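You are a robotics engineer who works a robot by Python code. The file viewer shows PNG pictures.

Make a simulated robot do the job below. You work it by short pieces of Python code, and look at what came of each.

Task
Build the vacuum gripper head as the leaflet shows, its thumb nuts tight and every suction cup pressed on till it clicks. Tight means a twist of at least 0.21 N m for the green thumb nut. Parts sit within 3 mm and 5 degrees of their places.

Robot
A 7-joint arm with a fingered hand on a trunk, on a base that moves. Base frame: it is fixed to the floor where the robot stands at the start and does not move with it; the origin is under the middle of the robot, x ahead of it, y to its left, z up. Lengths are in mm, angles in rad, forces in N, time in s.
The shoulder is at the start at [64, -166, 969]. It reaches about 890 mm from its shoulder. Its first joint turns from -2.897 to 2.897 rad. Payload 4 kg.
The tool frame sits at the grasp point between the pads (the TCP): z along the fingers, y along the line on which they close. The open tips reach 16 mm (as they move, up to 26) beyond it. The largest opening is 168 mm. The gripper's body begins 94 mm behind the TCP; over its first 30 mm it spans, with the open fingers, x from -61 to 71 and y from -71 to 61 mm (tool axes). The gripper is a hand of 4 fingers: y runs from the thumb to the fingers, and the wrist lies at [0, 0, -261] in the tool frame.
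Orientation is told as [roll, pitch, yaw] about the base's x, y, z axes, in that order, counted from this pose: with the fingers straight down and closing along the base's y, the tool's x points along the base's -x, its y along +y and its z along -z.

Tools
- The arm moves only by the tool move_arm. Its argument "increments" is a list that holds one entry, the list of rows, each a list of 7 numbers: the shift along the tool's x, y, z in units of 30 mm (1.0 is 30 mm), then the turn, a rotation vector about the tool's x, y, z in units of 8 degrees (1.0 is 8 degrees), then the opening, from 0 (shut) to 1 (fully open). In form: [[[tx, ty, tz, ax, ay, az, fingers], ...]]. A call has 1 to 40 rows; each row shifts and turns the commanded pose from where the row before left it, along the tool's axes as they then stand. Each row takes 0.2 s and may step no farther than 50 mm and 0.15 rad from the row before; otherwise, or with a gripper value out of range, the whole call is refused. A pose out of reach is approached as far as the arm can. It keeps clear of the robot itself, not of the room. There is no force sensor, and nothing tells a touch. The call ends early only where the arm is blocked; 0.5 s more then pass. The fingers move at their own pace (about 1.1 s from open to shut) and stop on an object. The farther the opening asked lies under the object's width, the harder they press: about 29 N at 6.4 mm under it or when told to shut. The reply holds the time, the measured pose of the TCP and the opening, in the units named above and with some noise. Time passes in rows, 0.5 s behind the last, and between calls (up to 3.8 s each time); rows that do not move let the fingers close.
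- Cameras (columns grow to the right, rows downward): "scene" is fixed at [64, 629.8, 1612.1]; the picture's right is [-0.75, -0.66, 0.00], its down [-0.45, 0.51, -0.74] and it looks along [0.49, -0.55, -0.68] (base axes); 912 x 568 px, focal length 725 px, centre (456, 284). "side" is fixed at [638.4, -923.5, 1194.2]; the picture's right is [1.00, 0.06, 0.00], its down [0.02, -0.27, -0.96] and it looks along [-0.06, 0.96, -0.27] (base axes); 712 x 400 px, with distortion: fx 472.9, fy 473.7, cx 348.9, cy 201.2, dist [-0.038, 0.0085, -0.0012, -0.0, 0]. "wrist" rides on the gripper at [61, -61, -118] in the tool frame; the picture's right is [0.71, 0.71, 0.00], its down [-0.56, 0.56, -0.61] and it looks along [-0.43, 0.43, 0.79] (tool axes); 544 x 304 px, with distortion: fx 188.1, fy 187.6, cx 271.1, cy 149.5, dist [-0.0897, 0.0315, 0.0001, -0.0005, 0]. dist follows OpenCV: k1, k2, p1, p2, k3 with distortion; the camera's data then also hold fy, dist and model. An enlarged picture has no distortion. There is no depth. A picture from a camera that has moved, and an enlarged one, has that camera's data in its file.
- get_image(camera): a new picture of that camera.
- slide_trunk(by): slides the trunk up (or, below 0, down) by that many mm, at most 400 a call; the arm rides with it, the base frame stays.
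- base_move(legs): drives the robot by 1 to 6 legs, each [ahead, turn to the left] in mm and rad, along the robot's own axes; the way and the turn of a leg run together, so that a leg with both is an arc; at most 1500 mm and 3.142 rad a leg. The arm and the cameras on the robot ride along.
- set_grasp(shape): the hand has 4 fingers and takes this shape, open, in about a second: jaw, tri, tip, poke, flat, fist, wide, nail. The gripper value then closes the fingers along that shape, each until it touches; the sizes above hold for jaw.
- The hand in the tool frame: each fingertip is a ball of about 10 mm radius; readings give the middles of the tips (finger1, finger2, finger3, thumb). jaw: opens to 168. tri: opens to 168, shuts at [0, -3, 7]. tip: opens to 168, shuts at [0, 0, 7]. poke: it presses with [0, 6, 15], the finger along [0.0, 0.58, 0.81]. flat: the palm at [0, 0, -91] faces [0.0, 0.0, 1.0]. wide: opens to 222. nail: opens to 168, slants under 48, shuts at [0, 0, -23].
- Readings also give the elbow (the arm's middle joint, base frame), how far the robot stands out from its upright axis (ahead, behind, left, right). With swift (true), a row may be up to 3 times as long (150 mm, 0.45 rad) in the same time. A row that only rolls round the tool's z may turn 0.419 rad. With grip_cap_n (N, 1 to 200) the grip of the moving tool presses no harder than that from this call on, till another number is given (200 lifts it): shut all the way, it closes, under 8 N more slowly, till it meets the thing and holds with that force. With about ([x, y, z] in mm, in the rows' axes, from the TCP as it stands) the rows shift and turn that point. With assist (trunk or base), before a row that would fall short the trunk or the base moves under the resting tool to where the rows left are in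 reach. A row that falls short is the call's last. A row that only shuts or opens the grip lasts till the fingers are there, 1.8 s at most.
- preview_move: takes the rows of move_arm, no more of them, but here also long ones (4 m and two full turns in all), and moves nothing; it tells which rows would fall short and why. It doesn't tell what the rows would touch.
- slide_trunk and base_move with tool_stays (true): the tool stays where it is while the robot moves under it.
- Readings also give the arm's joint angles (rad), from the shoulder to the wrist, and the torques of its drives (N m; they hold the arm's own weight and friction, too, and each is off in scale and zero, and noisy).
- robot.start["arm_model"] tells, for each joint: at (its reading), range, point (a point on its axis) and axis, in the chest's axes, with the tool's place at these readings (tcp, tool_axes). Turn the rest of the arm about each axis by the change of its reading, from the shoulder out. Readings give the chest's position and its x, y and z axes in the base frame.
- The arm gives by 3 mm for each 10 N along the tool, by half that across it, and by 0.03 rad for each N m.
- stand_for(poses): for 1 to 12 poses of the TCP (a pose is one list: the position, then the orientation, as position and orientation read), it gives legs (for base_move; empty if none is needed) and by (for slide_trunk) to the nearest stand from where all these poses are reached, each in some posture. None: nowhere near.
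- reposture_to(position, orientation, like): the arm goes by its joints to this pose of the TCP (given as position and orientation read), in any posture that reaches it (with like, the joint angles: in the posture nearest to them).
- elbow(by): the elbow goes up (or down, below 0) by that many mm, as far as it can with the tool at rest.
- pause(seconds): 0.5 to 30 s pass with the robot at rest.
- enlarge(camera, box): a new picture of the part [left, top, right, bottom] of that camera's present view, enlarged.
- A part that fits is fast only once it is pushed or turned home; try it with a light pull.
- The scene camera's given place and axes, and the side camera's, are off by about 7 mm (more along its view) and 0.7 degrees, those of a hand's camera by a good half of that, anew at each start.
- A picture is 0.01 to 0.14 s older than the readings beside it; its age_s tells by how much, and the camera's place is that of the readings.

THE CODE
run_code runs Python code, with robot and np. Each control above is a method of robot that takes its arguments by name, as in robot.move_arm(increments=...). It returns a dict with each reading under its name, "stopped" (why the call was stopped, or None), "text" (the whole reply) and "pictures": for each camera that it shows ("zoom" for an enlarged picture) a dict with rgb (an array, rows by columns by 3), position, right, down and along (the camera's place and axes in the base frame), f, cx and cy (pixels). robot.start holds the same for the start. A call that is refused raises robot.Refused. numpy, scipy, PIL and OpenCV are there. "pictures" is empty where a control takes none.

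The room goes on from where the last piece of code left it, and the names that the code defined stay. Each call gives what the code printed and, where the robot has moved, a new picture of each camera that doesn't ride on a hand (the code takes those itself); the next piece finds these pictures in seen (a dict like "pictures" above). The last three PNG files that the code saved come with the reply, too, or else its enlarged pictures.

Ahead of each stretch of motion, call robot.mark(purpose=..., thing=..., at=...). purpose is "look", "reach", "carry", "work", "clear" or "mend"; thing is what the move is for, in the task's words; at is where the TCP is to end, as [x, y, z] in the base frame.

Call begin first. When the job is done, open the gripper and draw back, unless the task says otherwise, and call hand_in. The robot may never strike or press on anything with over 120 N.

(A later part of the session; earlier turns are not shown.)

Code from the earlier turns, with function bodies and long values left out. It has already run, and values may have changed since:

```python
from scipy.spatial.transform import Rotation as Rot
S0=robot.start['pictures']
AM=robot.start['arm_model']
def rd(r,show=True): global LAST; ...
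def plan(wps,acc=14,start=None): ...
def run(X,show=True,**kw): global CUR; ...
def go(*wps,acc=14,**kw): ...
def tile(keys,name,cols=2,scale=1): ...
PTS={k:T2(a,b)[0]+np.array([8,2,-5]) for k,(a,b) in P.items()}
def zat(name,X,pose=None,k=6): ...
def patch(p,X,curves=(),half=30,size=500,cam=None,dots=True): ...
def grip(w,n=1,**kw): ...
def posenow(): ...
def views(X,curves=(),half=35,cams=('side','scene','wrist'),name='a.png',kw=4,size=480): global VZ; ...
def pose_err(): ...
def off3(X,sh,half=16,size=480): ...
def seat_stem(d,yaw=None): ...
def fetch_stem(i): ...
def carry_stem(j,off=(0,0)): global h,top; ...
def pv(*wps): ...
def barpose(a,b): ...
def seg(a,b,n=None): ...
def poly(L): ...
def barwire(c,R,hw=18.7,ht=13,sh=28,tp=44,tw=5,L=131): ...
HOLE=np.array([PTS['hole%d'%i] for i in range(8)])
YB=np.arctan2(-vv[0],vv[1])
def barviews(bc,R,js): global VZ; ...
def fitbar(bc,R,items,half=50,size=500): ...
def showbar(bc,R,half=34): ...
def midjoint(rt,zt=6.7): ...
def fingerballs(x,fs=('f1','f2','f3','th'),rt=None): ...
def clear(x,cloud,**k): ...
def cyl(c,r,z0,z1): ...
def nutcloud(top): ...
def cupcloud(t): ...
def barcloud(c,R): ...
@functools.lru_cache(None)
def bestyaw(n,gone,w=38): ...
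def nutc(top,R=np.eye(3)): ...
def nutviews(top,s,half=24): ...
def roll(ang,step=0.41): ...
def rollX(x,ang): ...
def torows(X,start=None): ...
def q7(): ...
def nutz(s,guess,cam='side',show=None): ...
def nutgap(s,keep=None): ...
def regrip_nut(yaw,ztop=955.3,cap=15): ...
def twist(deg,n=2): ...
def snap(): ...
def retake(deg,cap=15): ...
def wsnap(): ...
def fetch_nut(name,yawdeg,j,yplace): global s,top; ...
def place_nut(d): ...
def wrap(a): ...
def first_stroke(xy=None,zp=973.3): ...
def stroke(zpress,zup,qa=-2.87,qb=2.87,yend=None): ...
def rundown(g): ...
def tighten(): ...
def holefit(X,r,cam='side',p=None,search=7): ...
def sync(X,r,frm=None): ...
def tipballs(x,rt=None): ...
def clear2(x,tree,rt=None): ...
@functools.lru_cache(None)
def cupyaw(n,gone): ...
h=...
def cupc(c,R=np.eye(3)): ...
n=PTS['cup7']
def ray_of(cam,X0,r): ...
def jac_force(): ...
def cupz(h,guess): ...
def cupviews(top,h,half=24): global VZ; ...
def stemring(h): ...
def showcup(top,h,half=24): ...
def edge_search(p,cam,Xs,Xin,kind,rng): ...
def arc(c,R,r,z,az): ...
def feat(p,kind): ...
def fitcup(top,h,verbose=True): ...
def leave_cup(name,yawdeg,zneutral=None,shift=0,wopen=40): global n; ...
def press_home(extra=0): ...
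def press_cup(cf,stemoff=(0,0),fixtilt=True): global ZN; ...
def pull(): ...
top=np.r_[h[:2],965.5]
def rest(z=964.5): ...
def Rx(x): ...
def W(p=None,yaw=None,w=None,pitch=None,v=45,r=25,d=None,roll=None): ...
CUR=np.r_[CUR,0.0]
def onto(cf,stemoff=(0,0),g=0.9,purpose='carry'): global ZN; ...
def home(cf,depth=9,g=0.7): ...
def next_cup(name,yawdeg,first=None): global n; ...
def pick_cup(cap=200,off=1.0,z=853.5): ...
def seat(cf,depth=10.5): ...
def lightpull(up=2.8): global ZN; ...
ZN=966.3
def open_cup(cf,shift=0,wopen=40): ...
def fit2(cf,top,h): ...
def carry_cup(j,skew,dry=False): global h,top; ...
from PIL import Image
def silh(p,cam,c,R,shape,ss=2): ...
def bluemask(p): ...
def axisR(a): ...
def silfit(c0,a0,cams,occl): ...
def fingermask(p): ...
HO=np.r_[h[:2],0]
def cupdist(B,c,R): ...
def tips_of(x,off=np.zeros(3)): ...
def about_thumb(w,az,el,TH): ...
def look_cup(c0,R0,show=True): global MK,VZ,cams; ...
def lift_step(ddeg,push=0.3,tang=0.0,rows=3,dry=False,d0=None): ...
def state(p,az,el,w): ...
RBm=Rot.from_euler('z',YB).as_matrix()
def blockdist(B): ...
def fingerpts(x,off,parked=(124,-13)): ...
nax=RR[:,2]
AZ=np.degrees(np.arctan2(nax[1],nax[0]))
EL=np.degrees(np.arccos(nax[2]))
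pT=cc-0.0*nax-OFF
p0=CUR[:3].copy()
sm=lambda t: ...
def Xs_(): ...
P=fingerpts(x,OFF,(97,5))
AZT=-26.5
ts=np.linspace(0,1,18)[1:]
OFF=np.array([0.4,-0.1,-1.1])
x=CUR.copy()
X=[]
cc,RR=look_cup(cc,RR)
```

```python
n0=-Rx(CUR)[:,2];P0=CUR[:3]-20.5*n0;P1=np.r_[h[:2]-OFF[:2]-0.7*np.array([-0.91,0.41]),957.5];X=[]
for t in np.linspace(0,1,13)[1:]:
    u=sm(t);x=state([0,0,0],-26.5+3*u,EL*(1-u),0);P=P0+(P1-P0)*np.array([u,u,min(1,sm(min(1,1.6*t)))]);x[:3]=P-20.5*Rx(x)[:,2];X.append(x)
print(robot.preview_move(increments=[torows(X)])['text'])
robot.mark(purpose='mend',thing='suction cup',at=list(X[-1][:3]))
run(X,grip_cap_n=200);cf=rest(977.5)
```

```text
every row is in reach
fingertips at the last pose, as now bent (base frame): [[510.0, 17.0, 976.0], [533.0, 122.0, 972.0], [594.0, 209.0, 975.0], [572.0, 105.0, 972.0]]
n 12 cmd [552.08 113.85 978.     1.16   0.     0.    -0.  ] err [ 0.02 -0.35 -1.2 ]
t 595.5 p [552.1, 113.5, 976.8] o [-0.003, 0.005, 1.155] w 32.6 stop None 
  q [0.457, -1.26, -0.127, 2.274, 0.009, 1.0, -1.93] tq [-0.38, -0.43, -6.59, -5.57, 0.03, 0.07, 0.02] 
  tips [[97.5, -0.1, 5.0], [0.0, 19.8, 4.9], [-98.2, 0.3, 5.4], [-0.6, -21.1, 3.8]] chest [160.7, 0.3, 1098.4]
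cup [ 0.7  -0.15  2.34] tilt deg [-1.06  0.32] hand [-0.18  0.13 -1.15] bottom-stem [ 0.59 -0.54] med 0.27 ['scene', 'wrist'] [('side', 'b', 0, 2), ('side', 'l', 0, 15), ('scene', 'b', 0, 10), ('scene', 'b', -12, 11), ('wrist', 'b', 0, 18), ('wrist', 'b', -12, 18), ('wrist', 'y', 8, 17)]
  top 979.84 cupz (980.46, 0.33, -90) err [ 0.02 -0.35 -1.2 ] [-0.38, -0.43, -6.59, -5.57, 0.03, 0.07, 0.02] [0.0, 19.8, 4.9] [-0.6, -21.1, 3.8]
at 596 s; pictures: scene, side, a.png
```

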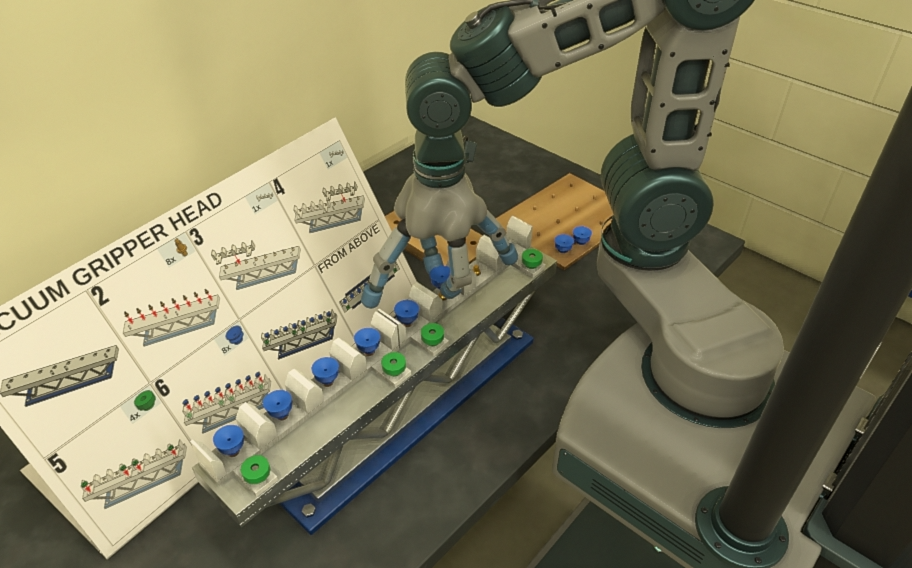

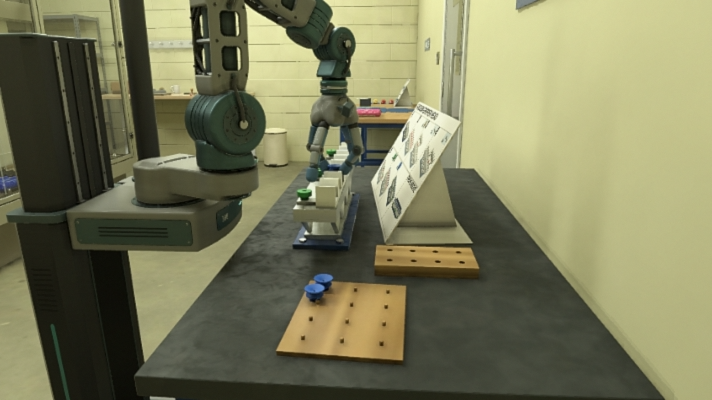

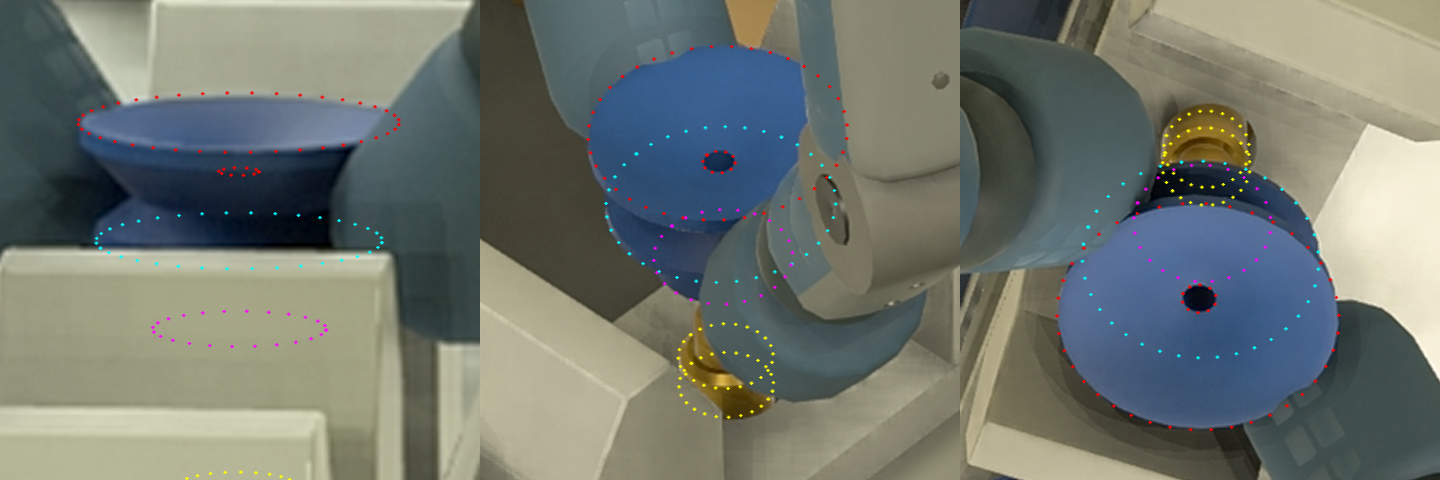

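```python
def seat(cf,depth=10.5):
    cf2=onto(cf,g=0.7)
    c=cf2[0];assert c[2]<972.3 and np.linalg.norm((c-h)[:2])<1.6 and np.abs(cf2[2][3:5]).max()<0.06,'check'
    return home(cf2,depth=depth,g=0.6)
cf3=seat(cf,depth=9.7);HZ=cf3[2][7]
assert cf3[0][2]<964.8
cf4=lightpull(3.0)
```

```text
on [551.41 114.14 968.16   1.16  -0.     0.     0.01] 962.6559013629568
cup [-0.16  0.12  0.96] tilt deg [-0.19 -0.74] hand [-0.37  0.41 -0.57] bottom-stem [0.11 0.06] med 0.27 ['scene', 'wrist'] [('side', 'b', 0, 12), ('side', 'l', 0, 11), ('scene', 'b', 0, 11), ('scene', 'b', -12, 11), ('wrist', 'b', 0, 18), ('wrist', 'b', -12, 18), ('wrist', 'y', 8, 17)]
  top 970.96 cupz (970.83, 0.04, -78) err [ 0.09 -0.44 -0.26] [0.18, -0.33, -6.09, -4.82, -0.06, 0.07, 0.06] [0.0, 19.8, 4.9] [-0.6, -21.1, 3.8]
pressed [551.51 114.07 952.96   1.16   0.     0.     0.01]
cup [-0.74  0.6   1.02] tilt deg [-0.08  0.57] hand [-1.06  0.7   6.74] bottom-stem [-0.95  0.57] med 0.21 ['scene', 'wrist'] [('scene', 'b', 0, 11), ('scene', 'b', -12, 10), ('wrist', 'b', 0, 18), ('wrist', 'b', -12, 18), ('wrist', 'y', 8, 11)]
  top 965.32 cupz (964.43, 0.14, -79) err [ 0.29 -0.07  3.74] [-0.52, 0.03, -2.54, -2.06, -0.12, -0.24, 0.08] [0.3, 19.2, 3.7] [-0.6, -21.1, 3.8]
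Traceback (most recent call last):
  File "code152", line 6, in <module>
    assert cf3[0][2]<964.8
           ^^^^^^^^^^^^^^^
AssertionError
at 598 s; pictures: scene, side, a.png
```

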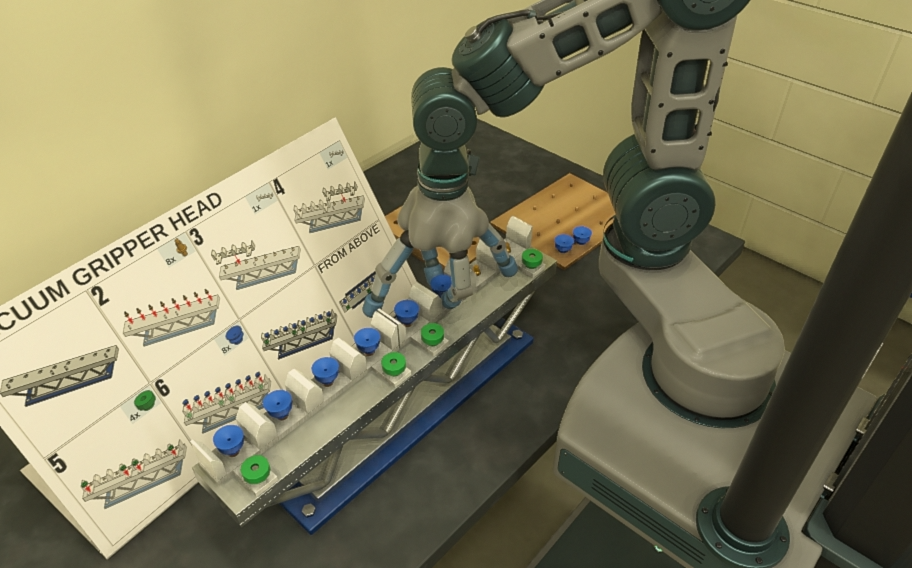

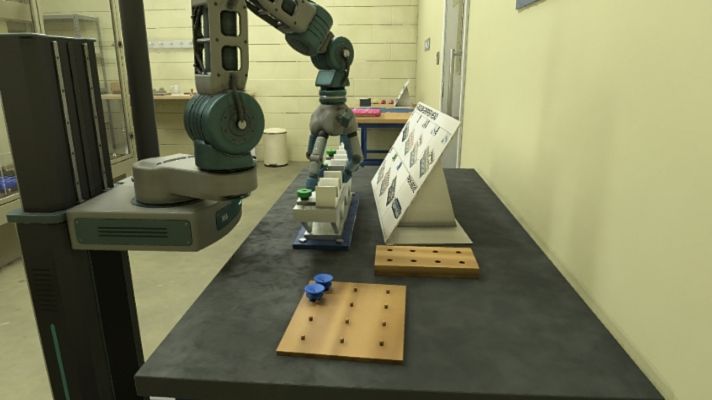

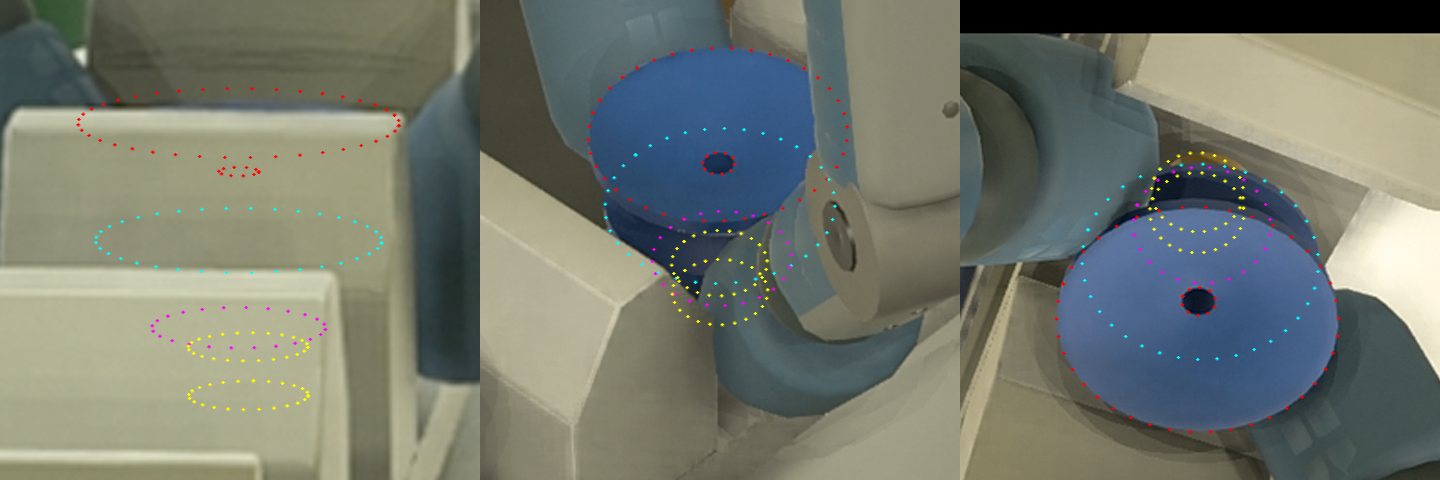

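```python
HZ=3.9
cf4=lightpull(3.8);print(ZN)
```

```text
pull 960.5779506814783
cup [-0.86  0.34  0.85] tilt deg [0.41 0.12] hand [-1.14  0.46 -0.25] bottom-stem [-0.9   0.49] med 0.2 ['scene', 'wrist'] [('scene', 'b', 0, 10), ('scene', 'b', -12, 13), ('wrist', 'b', 0, 18), ('wrist', 'b', -12, 18), ('wrist', 'y', 8, 9)]
  top 965.35 cupz (964.58, 0.35, -78) err [-0.51 -0.07 -0.98] [-0.46, 0.38, -6.75, -5.71, -0.1, 0.06, 0.0] [-0.3, 20.8, 3.5] [-0.6, -21.1, 3.8]
957.5779506814783
at 598 s; pictures: scene, side, a.png
```

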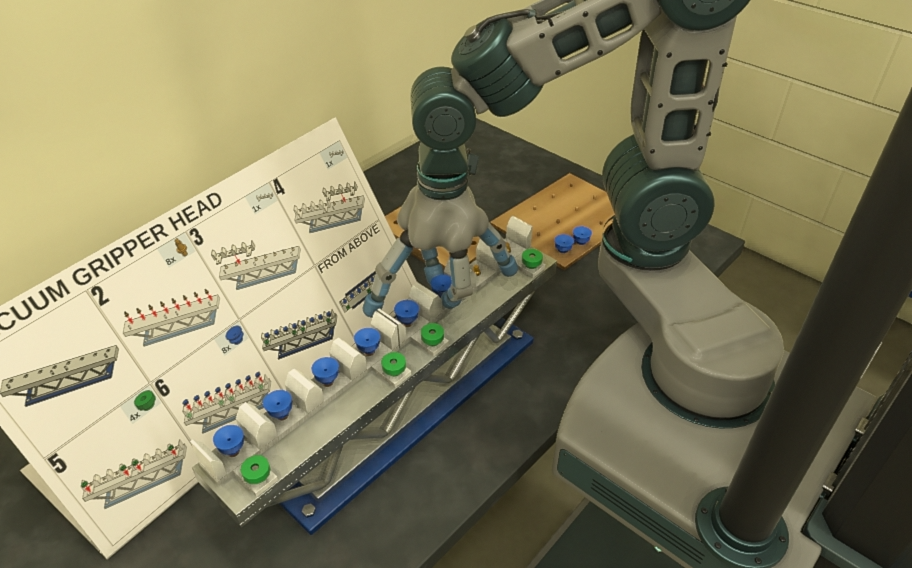

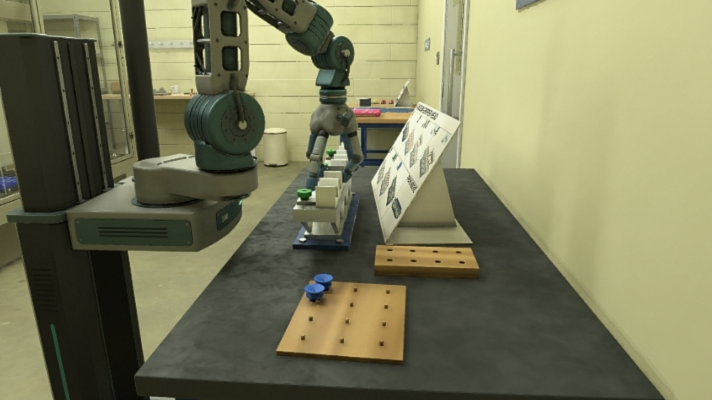

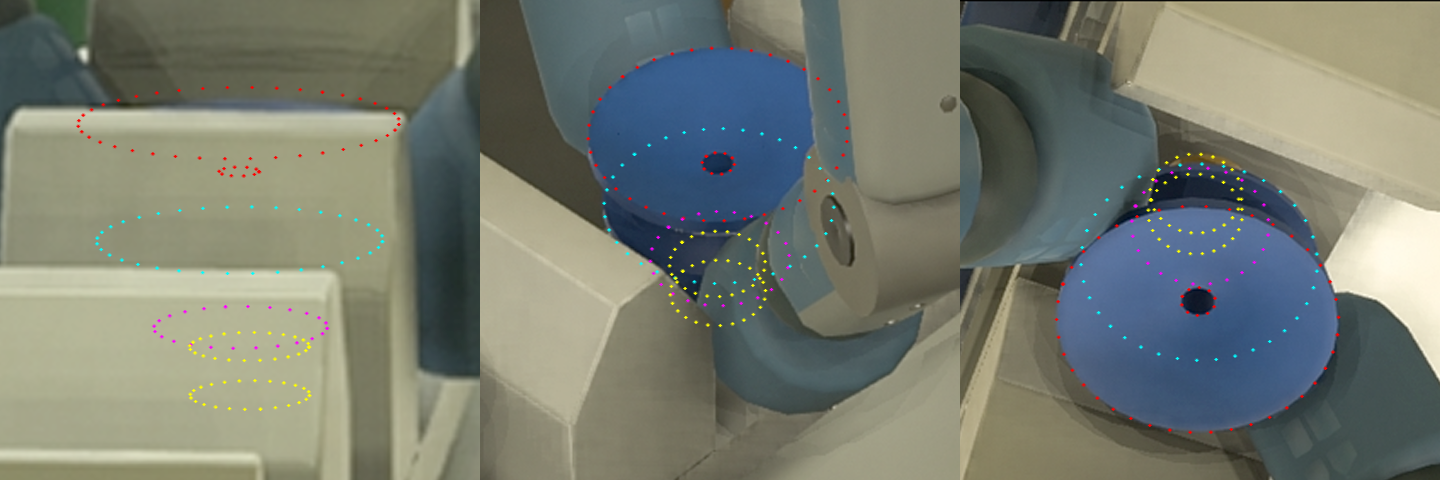

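```python
robot.mark(purpose='work',thing='suction cup',at=[CUR[0],CUR[1],962.1])
go(W([CUR[0],CUR[1],962.1],v=4),show=False);cz=cupz(h,964.5);print(cz,pose_err(),LAST['joint torques'])
assert cz[0]<965.2
ZN=960.3
x=CUR.copy();x[2]=ZN;x0=x.copy();x[5]=47;robot.mark(purpose='clear',thing='suction cup',at=[x[0],x[1],1011])
run([x0,x,x,x],show=False);print('open',LAST['width'],LAST['fingertips']);cf=rest(964);t0=np.r_[h[:2],964.0];cf=fit2(cf,t0,h)
```

```text
(964.9, 0.41, -79) [ 0.19  0.03 -2.6 ] [0.02, 0.04, -7.82, -6.7, -0.06, 0.09, 0.05]
open 46.0 [[123.2, -0.4, -11.9], [-0.4, 33.9, 7.2], [-122.9, 0.2, -12.2], [-0.8, -33.0, 7.3]]
cup [ 0.11 -0.04  0.58] tilt deg [ 0.12 -0.65] hand [ 0.05  0.72 -0.24] bottom-stem [ 0.35 -0.  ] med 0.21 ['scene', 'wrist'] [('side', 'b', 0, 3), ('scene', 'b', 0, 11), ('scene', 'b', -12, 15), ('wrist', 'b', 0, 17), ('wrist', 'b', -12, 17), ('wrist', 'y', 8, 7)]
  top 964.58 cupz (964.71, 0.1, -80) err [ 0.39  0.63 -0.8 ] [0.02, -0.09, -6.47, -5.3, -0.04, -0.06, 0.07] [-0.4, 33.9, 7.2] [-0.8, -33.0, 7.3]
top 964.54 off [ 0.18 -0.03] tilt [-0.13 -0.03] bottom [ 0.19 -0.07] hand [ 0.08  0.59 -0.14] 0.25 [('side', 0, 5), ('scene', 0, 29), ('scene', -21, 14), ('wrist', 0, 21), ('wrist', -12, 21)]
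at 600 s; pictures: scene, side, a.png
```

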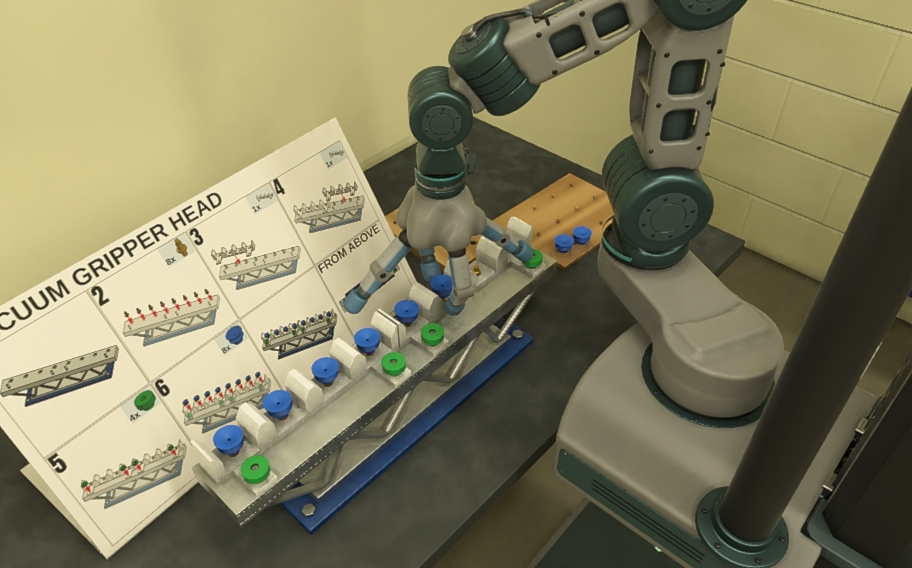

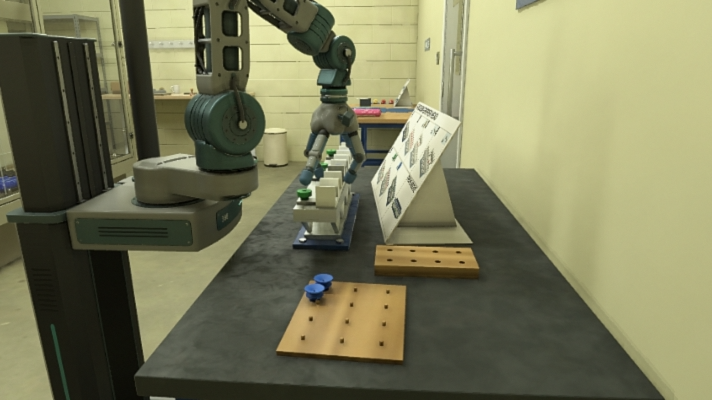

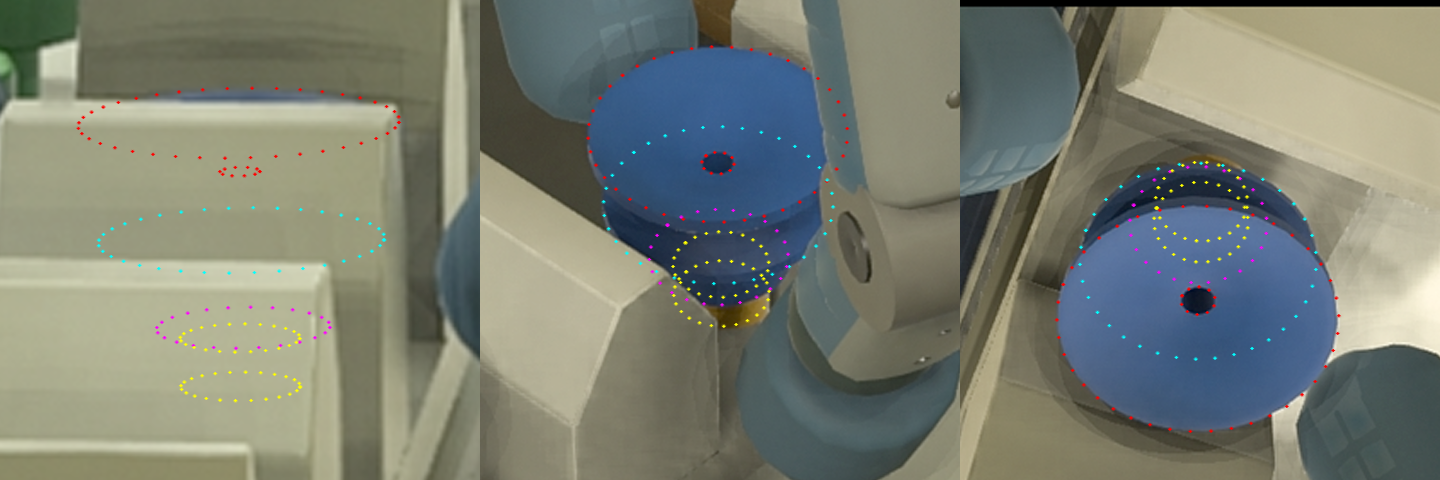

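```python
def next_cup(name,yawdeg,first=None):
    global n
    here=CUR[:3].copy();n=PTS[name];y=np.radians(yawdeg);y0=CUR[3]
    wp=(first or [])+[W([here[0],here[1],1008],v=22,r=16)]
    wp+=[W([n[0]+8,min(n[1]+25,-190),1003],r=50,yaw=y0+(y-y0)*0.6,w=46,pitch=0,roll=0),W([n[0],n[1],915],yaw=y,r=25),W([n[0],n[1],877],v=22)]
    X=plan(wp);pr=robot.preview_move(increments=[torows(X)])['text'].split('\n')[0];assert pr.startswith('every'),pr
    # idle fingers against beam and blocks
    dm=min(blockdist(b) if b[1]>-66 else 99 for x in X[4:] for P in fingerpts(x,np.zeros(3)).values() for b in P);print('clearance',dm);assert dm>18
    robot.mark(purpose='reach',thing='suction cup',at=[n[0],n[1],847.3])
    run(X,show=False);print(LAST['fingertips'],LAST['joint angles'],LAST['orientation']);sync(n,2.0,here)
next_cup('cup1',45)
print([cupz(HOLE[j],964.5) for j in (7,6,5,4,3,2)])
views(n,cupc(n+[0,0,5]),half=40,kw=3,name='s.png',size=400,cams=('side','wrist'))
```

```text
clearance 27.278102845272713
[[123.9, 0.5, -13.3], [-0.4, 33.9, 7.2], [-123.9, -0.7, -12.8], [-0.8, -33.0, 7.3]] [1.173, -0.881, 0.166, 2.365, 0.0, 0.611, -2.644] [0.0, 0.001, 0.784]
sync: wrist says hand is off by [-0.  -0.8] reading [ 0.39 -0.1  -0.2 ] contrast -136
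yaw fix -0.0007
[(964.52, 0.32, -156), (964.6, 0.94, -152), (964.77, 0.56, -147), (964.12, 0.03, -144), (964.83, 0.37, -143), (964.69, 0.08, -134)]
at 604 s; pictures: scene, side, s.png
```

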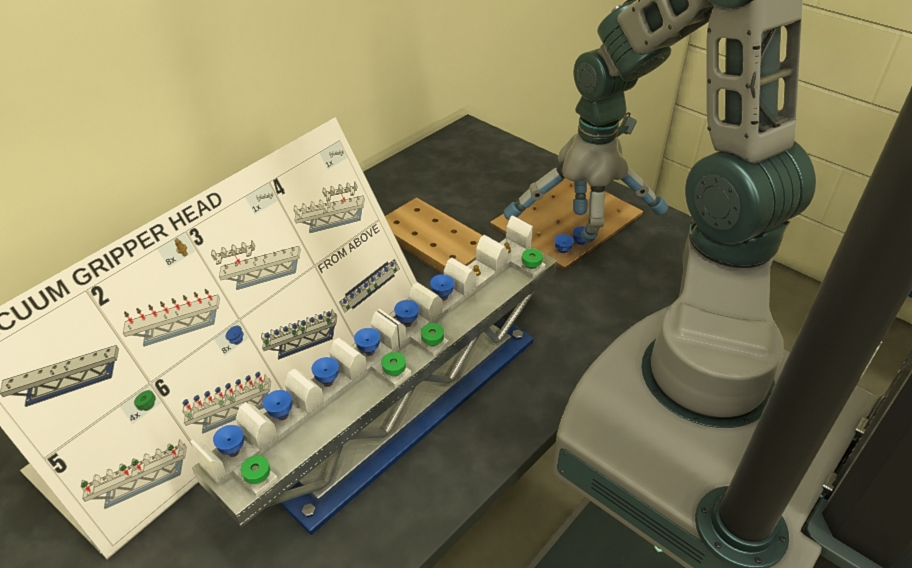

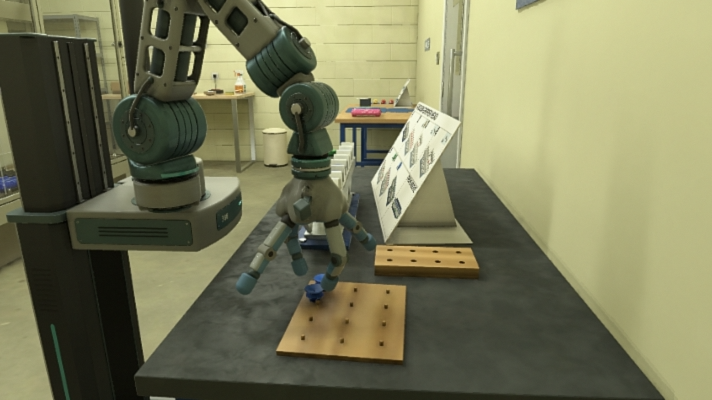

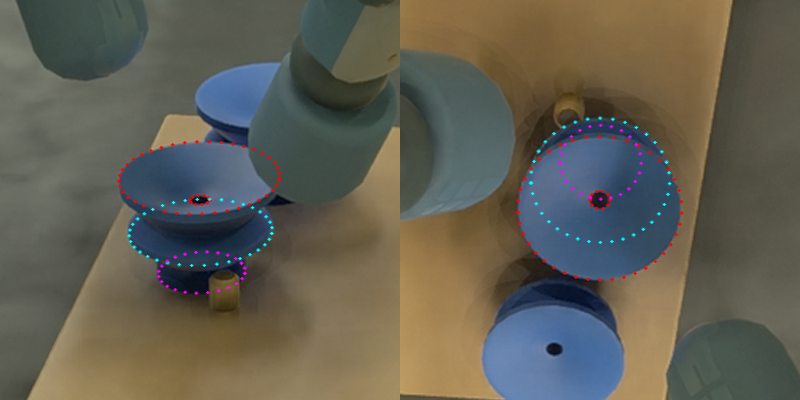

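```python
pw=zat('wrist',n,posenow(),4);ps=zat('side',n);pc=zat('scene',n)
G=[np.array([[553+dx,-245+dy,z] for dx in(-5,0,5) for dy in(-5,0,5)],float) for z in(835.5,)]
tile([patch(p,np.array([551,-240,836.]),G,25,480,cam=p['cam']) for p in(ps,pw,pc)],'a.png',3)
im=S0['side']['rgb'];Image.fromarray(im[250:370,260:430]).resize((850,600),Image.BICUBIC).save('b.png')
print(AM if isinstance(AM,str) else [j.get('range') for j in robot.start['arm_model']['joints']] if 'joints' in robot.start['arm_model'] else robot.start['arm_model'])
```

```text
{'at': [1.54706, -0.78086, -0.29566, 1.86698, -0.57369, 1.57027, -1.76331], 'range': [[-2.86234, 2.86234], [-2.35619, 2.35619], [-1.46608, 2.05949], [0.03491, 2.56563], [-1.46608, 1.46608], [-2.00713, 2.00713], [-3.00197, 3.00197]], 'point': [[60.0, 0.0, -159.7], [64.0, -165.9, -79.7], [64.0, -165.9, 0.1], [33.7, -136.7, 261.4], [186.1, -283.4, 297.3], [259.6, -297.7, 297.2], [259.6, -297.7, 227.2]], 'axis': [[0.0, -0.0001, -1.0], [0.0, -0.0001, -1.0], [0.6934, 0.7206, -0.0001], [0.6934, 0.7206, -0.0001], [-0.0004, 0.0003, -1.0], [0.1914, 0.9815, 0.0002], [0.0001, 0.0002, -1.0]], 'slides': [False, False, False, False, False, False, False], 'tcp': [259.7, -297.7, 36.5], 'tool_axes': [[-1.0, 0.0001, -0.0001], [0.0001, 1.0, 0.0002], [0.0001, 0.0002, -1.0]]}
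at 604 s; pictures: a.png, b.png
```

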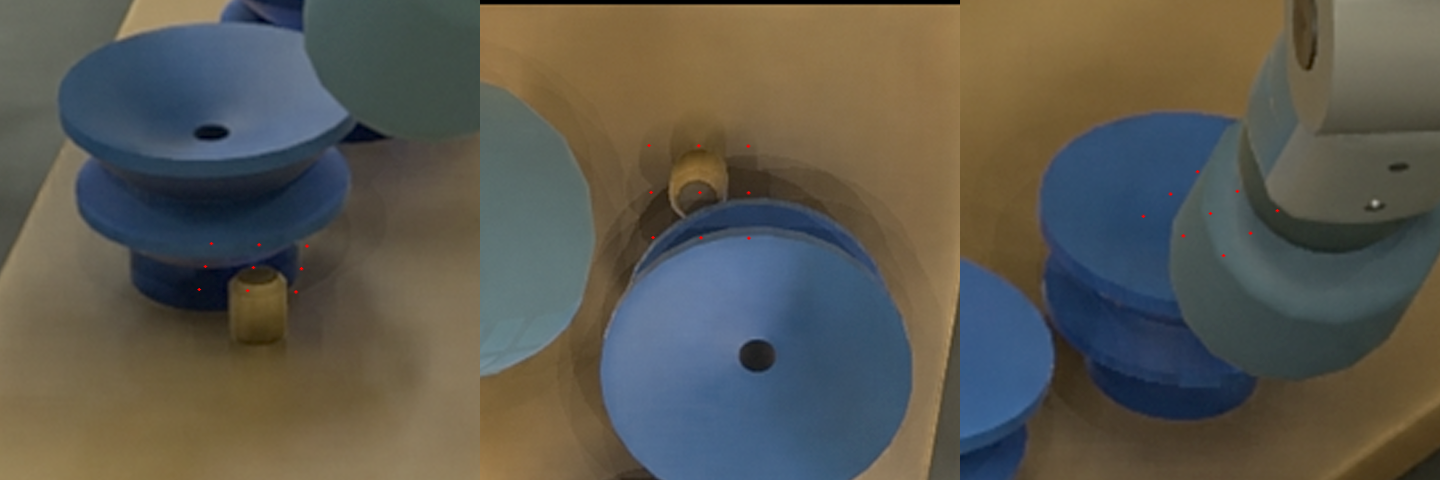

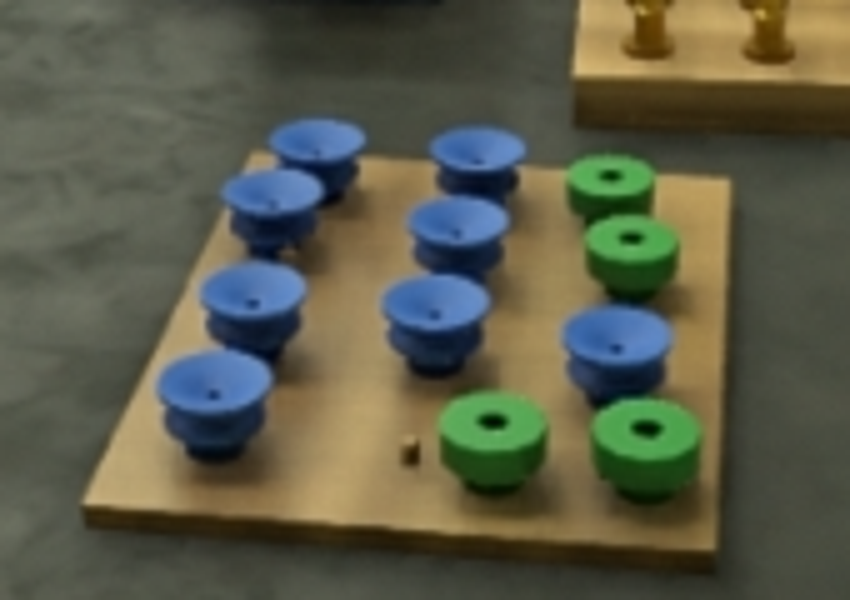

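```python
def pick_groove(yawdeg,z=848.0,off=0.7):
    y=np.radians(yawdeg);q=n[:2]-off*np.array([-np.sin(y),np.cos(y)])
    robot.mark(purpose='reach',thing='suction cup',at=[q[0],q[1],z])
    go(W([q[0],q[1],862],yaw=y,v=16,r=4),W([q[0],q[1],z],v=10),show=False);print('at cup',pose_err(),LAST['joint angles'])
    grip(0,show=False,grip_cap_n=200);print('grip',LAST['width'],LAST['fingertips'])
    views(n,cupc(n+[0,0,5]),half=30,kw=3,name='s.png',size=420,cams=('side','wrist'))
    assert 24<LAST['width']<36
pick_groove(59)
X=carry_cup(1,22,dry=True);print(np.round(X[:,:4],1))
```

```text
at cup [0.29 0.56 0.3 ] [1.19, -0.911, 0.274, 2.365, 0.0, 0.506, -2.882]
grip 24.8 [[119.6, -0.5, -9.0], [-0.5, 22.5, 6.9], [-120.4, -0.3, -10.7], [-0.1, -20.0, 6.6]]
would fall short: row 8, 9 (row 8: joint 7 at its end (1 is at the shoulder); short by 20.0 mm and 0.07 rad; another posture of the arm reaches the last pose; with assist the robot looks for a place from which the rows are in reach)
fingertips at the last pose, as now bent (base frame): [[592.0, -64.0, 967.0], [529.0, 40.0, 951.0], [507.0, 161.0, 968.0], [569.0, 55.0, 952.0]]
[[ 547.6 -230.9  853.6    1. ]
 [ 547.6 -230.9  870.2    1. ]
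 [ 547.7 -230.8  887.9    1. ]
 [ 548.4 -230.2  904.     1.1]
 [ 549.7 -229.   919.4    1.1]
 [ 551.9 -227.   941.5    1.2]
 [ 554.6 -224.6  968.6    1.3]
 [ 556.5 -218.8  989.2    1.4]
 [ 557.6 -203.1 1004.5    1.4]
 [ 557.4 -177.3 1011.     1.5]
 [ 556.5 -147.3 1011.3    1.6]
 [ 555.2 -106.9 1011.4    1.6]
 [ 553.8  -63.6 1011.6    1.7]
 [ 552.5  -22.1 1011.7    1.8]
 [ 551.5    9.5 1011.9    1.9]
 [ 550.8   30.4 1011.6    1.9]
 [ 550.4   44.6 1002.2    1.9]
 [ 550.3   47.   987.6    1.9]
 [ 550.3   47.   982.     1.9]]
at 608 s; pictures: scene, side, s.png
```

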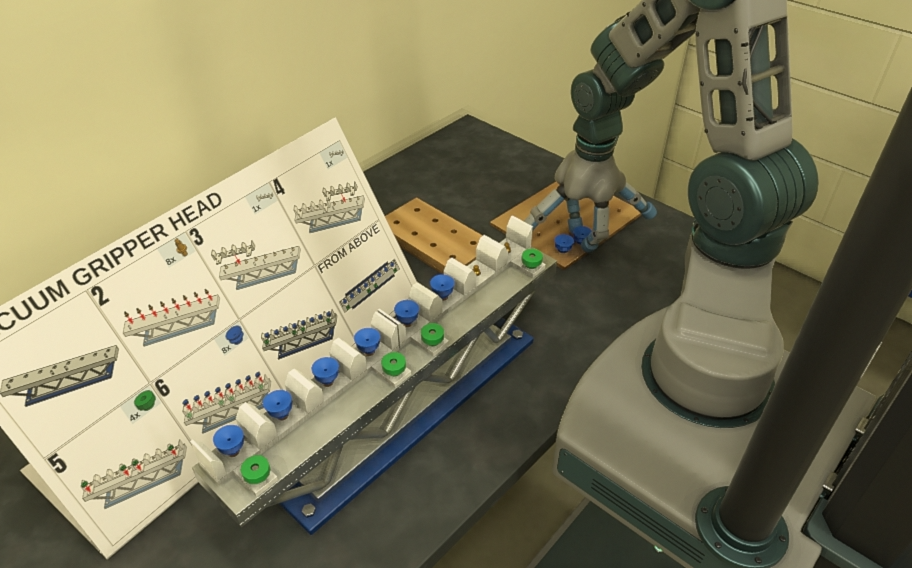

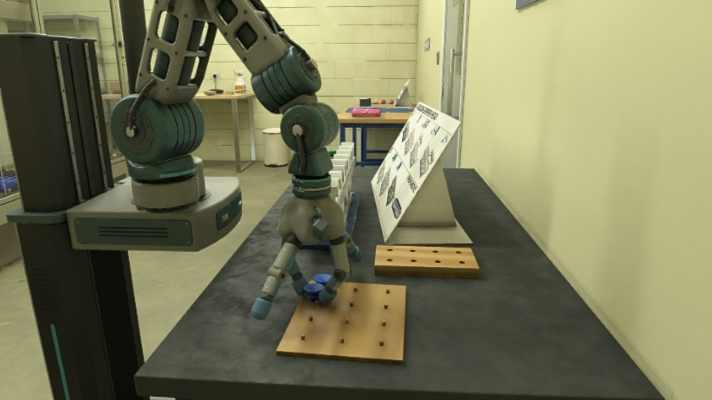

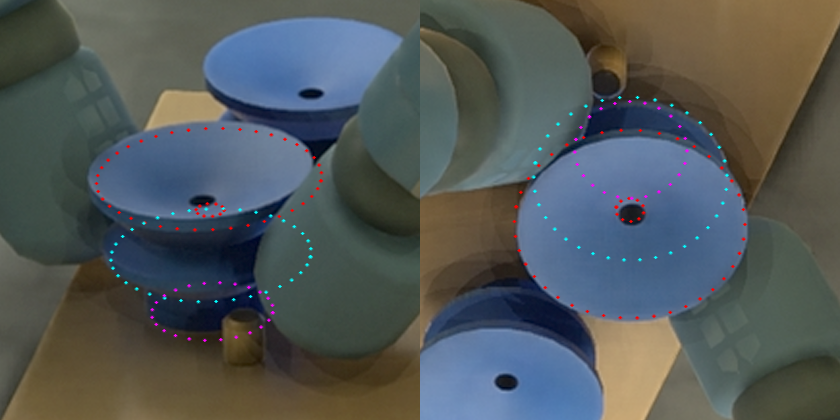

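```python
def carry_cup(j,skew,frac=0.45,dry=False,zh=979):
    global h,top
    h=HOLE[j];yp=YB+np.radians(90+skew);y=CUR[3];f=CUR[:3].copy()
    X=plan([W(d=[0,0,50],v=22,r=18),W([0.5*(f[0]+560),min(f[1]+10,-190),1011],r=50,yaw=y+(yp-y)*frac,v=40),W([h[0],h[1],1011],yaw=yp,r=22),W([h[0],h[1],zh],v=12)],acc=12)
    pr=robot.preview_move(increments=[torows(np.vstack([X,X[-1]-[0,0,27,0,0,0,0]]))])['text']
    dm=min(blockdist(b) if b[1]>-70 else 99 for x in X for pk in((97,5),(120,-9)) for P in fingerpts(np.r_[x[:5],22,0],np.zeros(3),pk).values() for b in P)
    if dry: print(pr,dm);return X
    assert pr.startswith('every') and dm>14,(pr,dm)
    robot.mark(purpose='carry',thing='suction cup',at=list(X[-1,:3]))
    run(X)
    top=np.r_[h[:2],CUR[2]+0.5];cupviews(top,h)
X=carry_cup(1,22,frac=0.1,dry=True)
carry_cup(1,22,frac=0.1)
cf=fitcup(top,h)
```

```text
every row is in reach
fingertips at the last pose, as now bent (base frame): [[592.0, -64.0, 960.0], [529.0, 40.0, 944.0], [507.0, 161.0, 961.0], [569.0, 55.0, 945.0]] 18.879635339136616
n 18 cmd [550.29  47.05 979.     1.93   0.     0.     0.  ] err [-1.79 -0.55 -2.  ]
t 611.7 p [548.5, 46.5, 977.0] o [0.002, 0.002, 1.928] w 25.5 stop None 
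  q [0.712, -1.374, -0.148, 2.295, 0.003, 0.998, -2.84] tq [-0.39, 0.03, -6.47, -5.91, -0.12, -0.02, 0.1] 
  tips [[96.1, 0.6, 5.0], [-0.1, 20.2, 6.1], [-96.7, -0.3, 5.2], [0.0, -19.6, 4.5]] chest [161.1, -0.4, 1100.5]
cup [-2.42  0.56  1.73] tilt deg [ 1.11 -3.26] hand [-1.1   0.97 -0.18] bottom-stem [-1.23  0.97] med 0.32 ['scene', 'wrist'] [('side', 'b', 0, 17), ('side', 'l', 0, 17), ('scene', 'b', 0, 20), ('scene', 'b', -12, 8), ('wrist', 'b', 0, 17), ('wrist', 'b', -12, 17), ('wrist', 'y', 8, 16)]
at 612 s; pictures: scene, side, a.png
```

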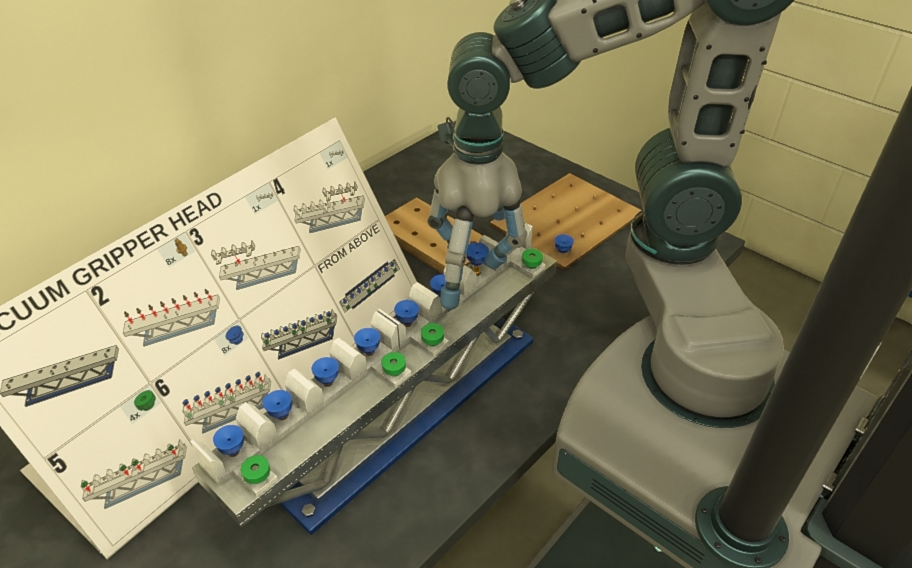

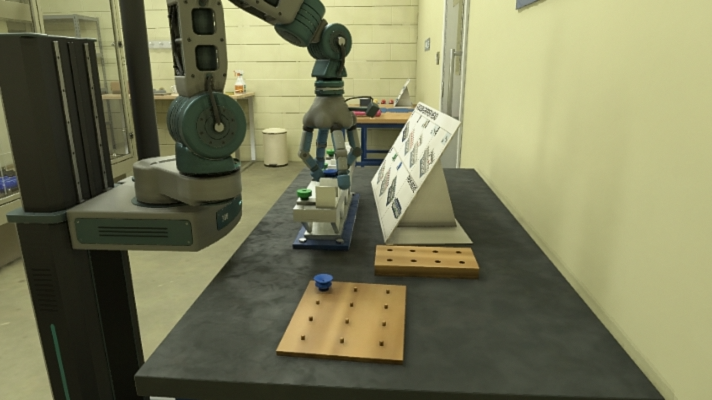

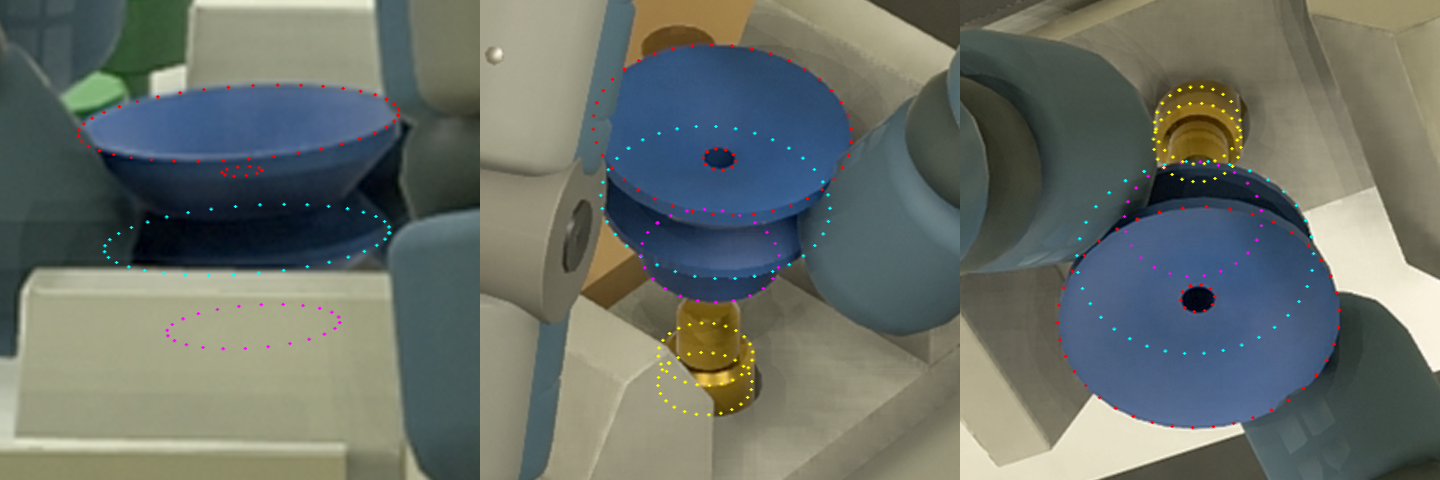

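```python
cf3=seat(cf,depth=9.5);print(CUR,LAST['position'],LAST['width']);t0=np.r_[h[:2],964.0];cf3=fit2(cf3,t0,h)
```

```text
on [552.26  46.34 967.68   1.93   0.04   0.    -0.01] 962.1821193755865
cup [0.92 0.28 0.82] tilt deg [-0.28  1.57] hand [-1.08  0.94  0.47] bottom-stem [0.35 0.18] med 0.24 ['scene', 'wrist'] [('side', 'b', 0, 17), ('side', 'l', 0, 17), ('scene', 'b', 0, 19), ('scene', 'b', -12, 7), ('wrist', 'b', 0, 17), ('wrist', 'b', -12, 17), ('wrist', 'y', 8, 17)]
  top 970.82 cupz (971.2, 0.77, -86) err [-1.36  1.56  0.12] [-0.62, 0.23, -6.14, -5.11, 0.01, -0.2, 0.05] [-0.3, 19.5, 5.8] [0.1, -20.4, 5.7]
pressed [551.71  46.17 952.68   1.93   0.02   0.    -0.01]
cup [1.58 0.86 5.6 ] tilt deg [-1.75  1.82] hand [-0.39  0.53  0.62] bottom-stem [0.92 0.22] med 0.22 ['scene', 'wrist'] [('side', 'b', 0, 17), ('side', 'l', 0, 11), ('scene', 'b', 0, 19), ('scene', 'b', -12, 11), ('wrist', 'b', 0, 17), ('wrist', 'b', -12, 16), ('wrist', 'y', 8, 10)]
  top 969.9 cupz (970.43, 1.54, -74) err [-0.81  0.93  0.12] [-0.34, 0.47, -5.77, -4.99, 0.0, 0.01, 0.03] [0.2, 14.1, 3.1] [-0.1, -14.1, 2.8]
[551.71  46.17 952.68   1.93   0.02   0.    -0.01] [550.9, 47.1, 952.8] 25.0
top 970.06 off [1.23 1.21] tilt [-2.65  1.25] bottom [0.77 0.24] hand [-0.68  0.83  0.64] 0.3 [('side', 0, 15), ('scene', 0, 26), ('scene', -21, 8), ('wrist', 0, 21), ('wrist', -12, 20)]
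at 615 s; pictures: scene, side, a.png
```

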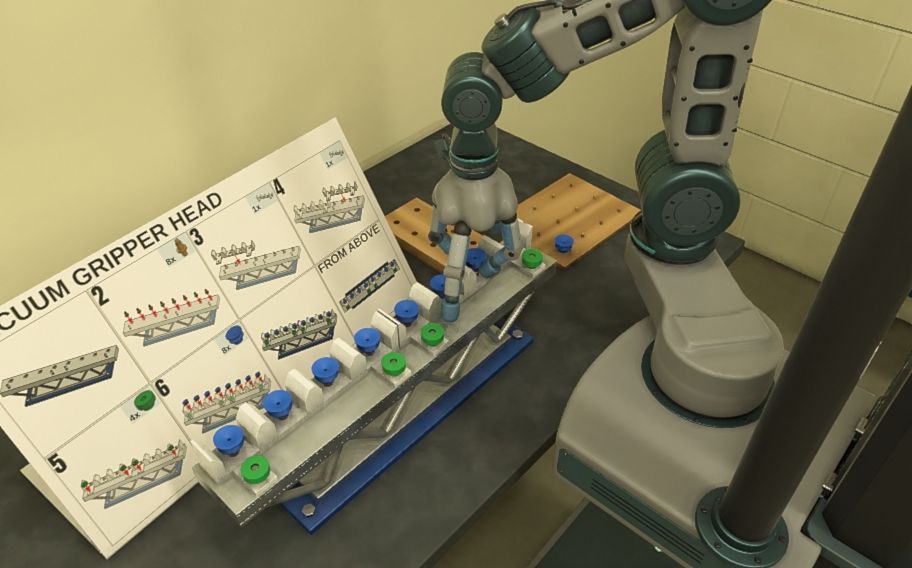

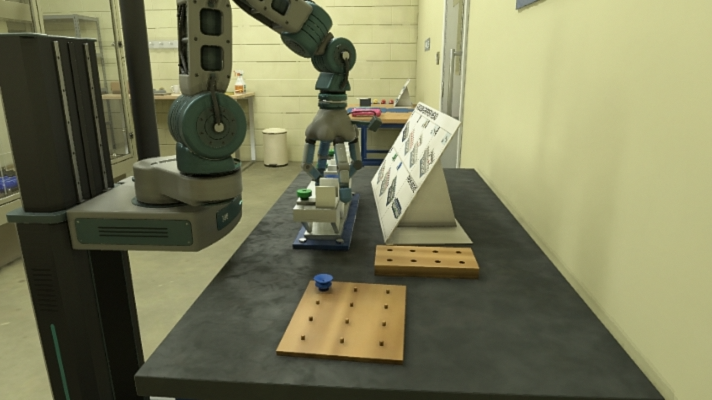

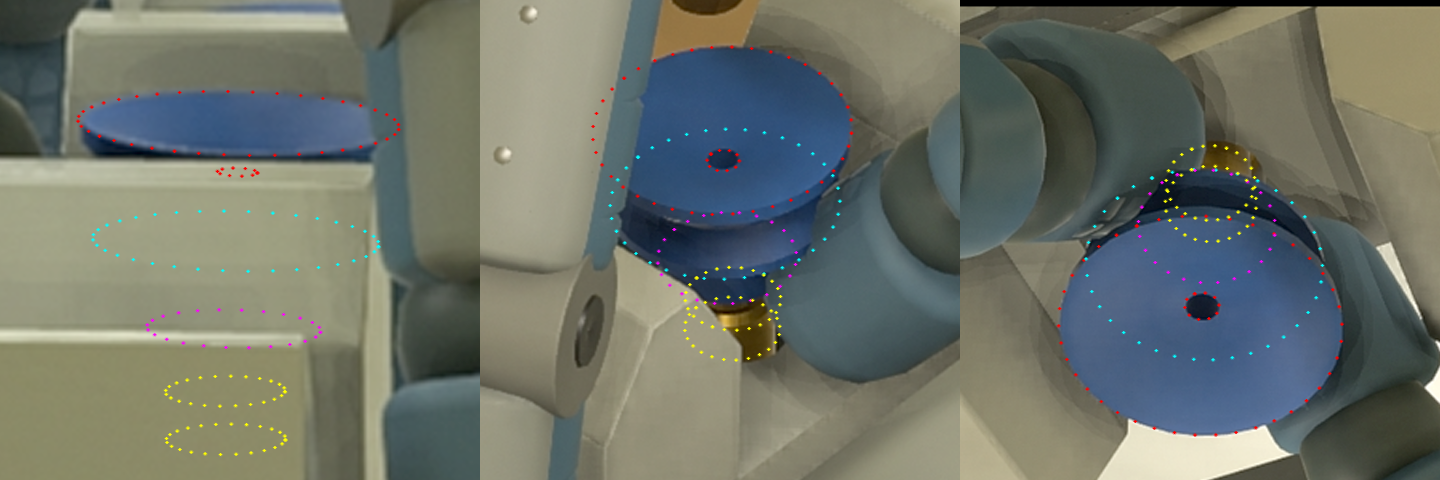

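```python
robot.mark(purpose='mend',thing='suction cup',at=[CUR[0],CUR[1],992])
x=CUR.copy();x[0]-=0.4;x[1]-=0.3;X=[]
for w in (18,24,32,44,44): y=x.copy();y[5]=w;X.append(y)
run(X,show=False);print(LAST['width'],LAST['fingertips']);cf=rest(970)
```

```text
44.0 [[123.3, 0.7, -11.8], [0.5, 31.3, 7.4], [-117.7, 0.6, -8.0], [0.3, -31.0, 5.9]]
cup [ 0.41  0.48 -0.25] tilt deg [-1.5   0.57] hand [ 0.06 -0.61 -1.05] bottom-stem [ 0.21 -0.07] med 0.3 ['scene', 'wrist'] [('side', 'b', 0, 17), ('side', 'l', 0, 8), ('scene', 'b', 0, 19), ('scene', 'b', -12, 10), ('wrist', 'b', 0, 17), ('wrist', 'b', -12, 17), ('wrist', 'y', 8, 17)]
  top 969.75 cupz (969.9, 0.49, -82) err [-0.41 -1.47 -0.88] [-1.69, -1.2, -7.2, -6.05, -0.8, -0.33, 0.02] [0.5, 31.3, 7.4] [0.3, -31.0, 5.9]
at 617 s; pictures: scene, side, a.png
```

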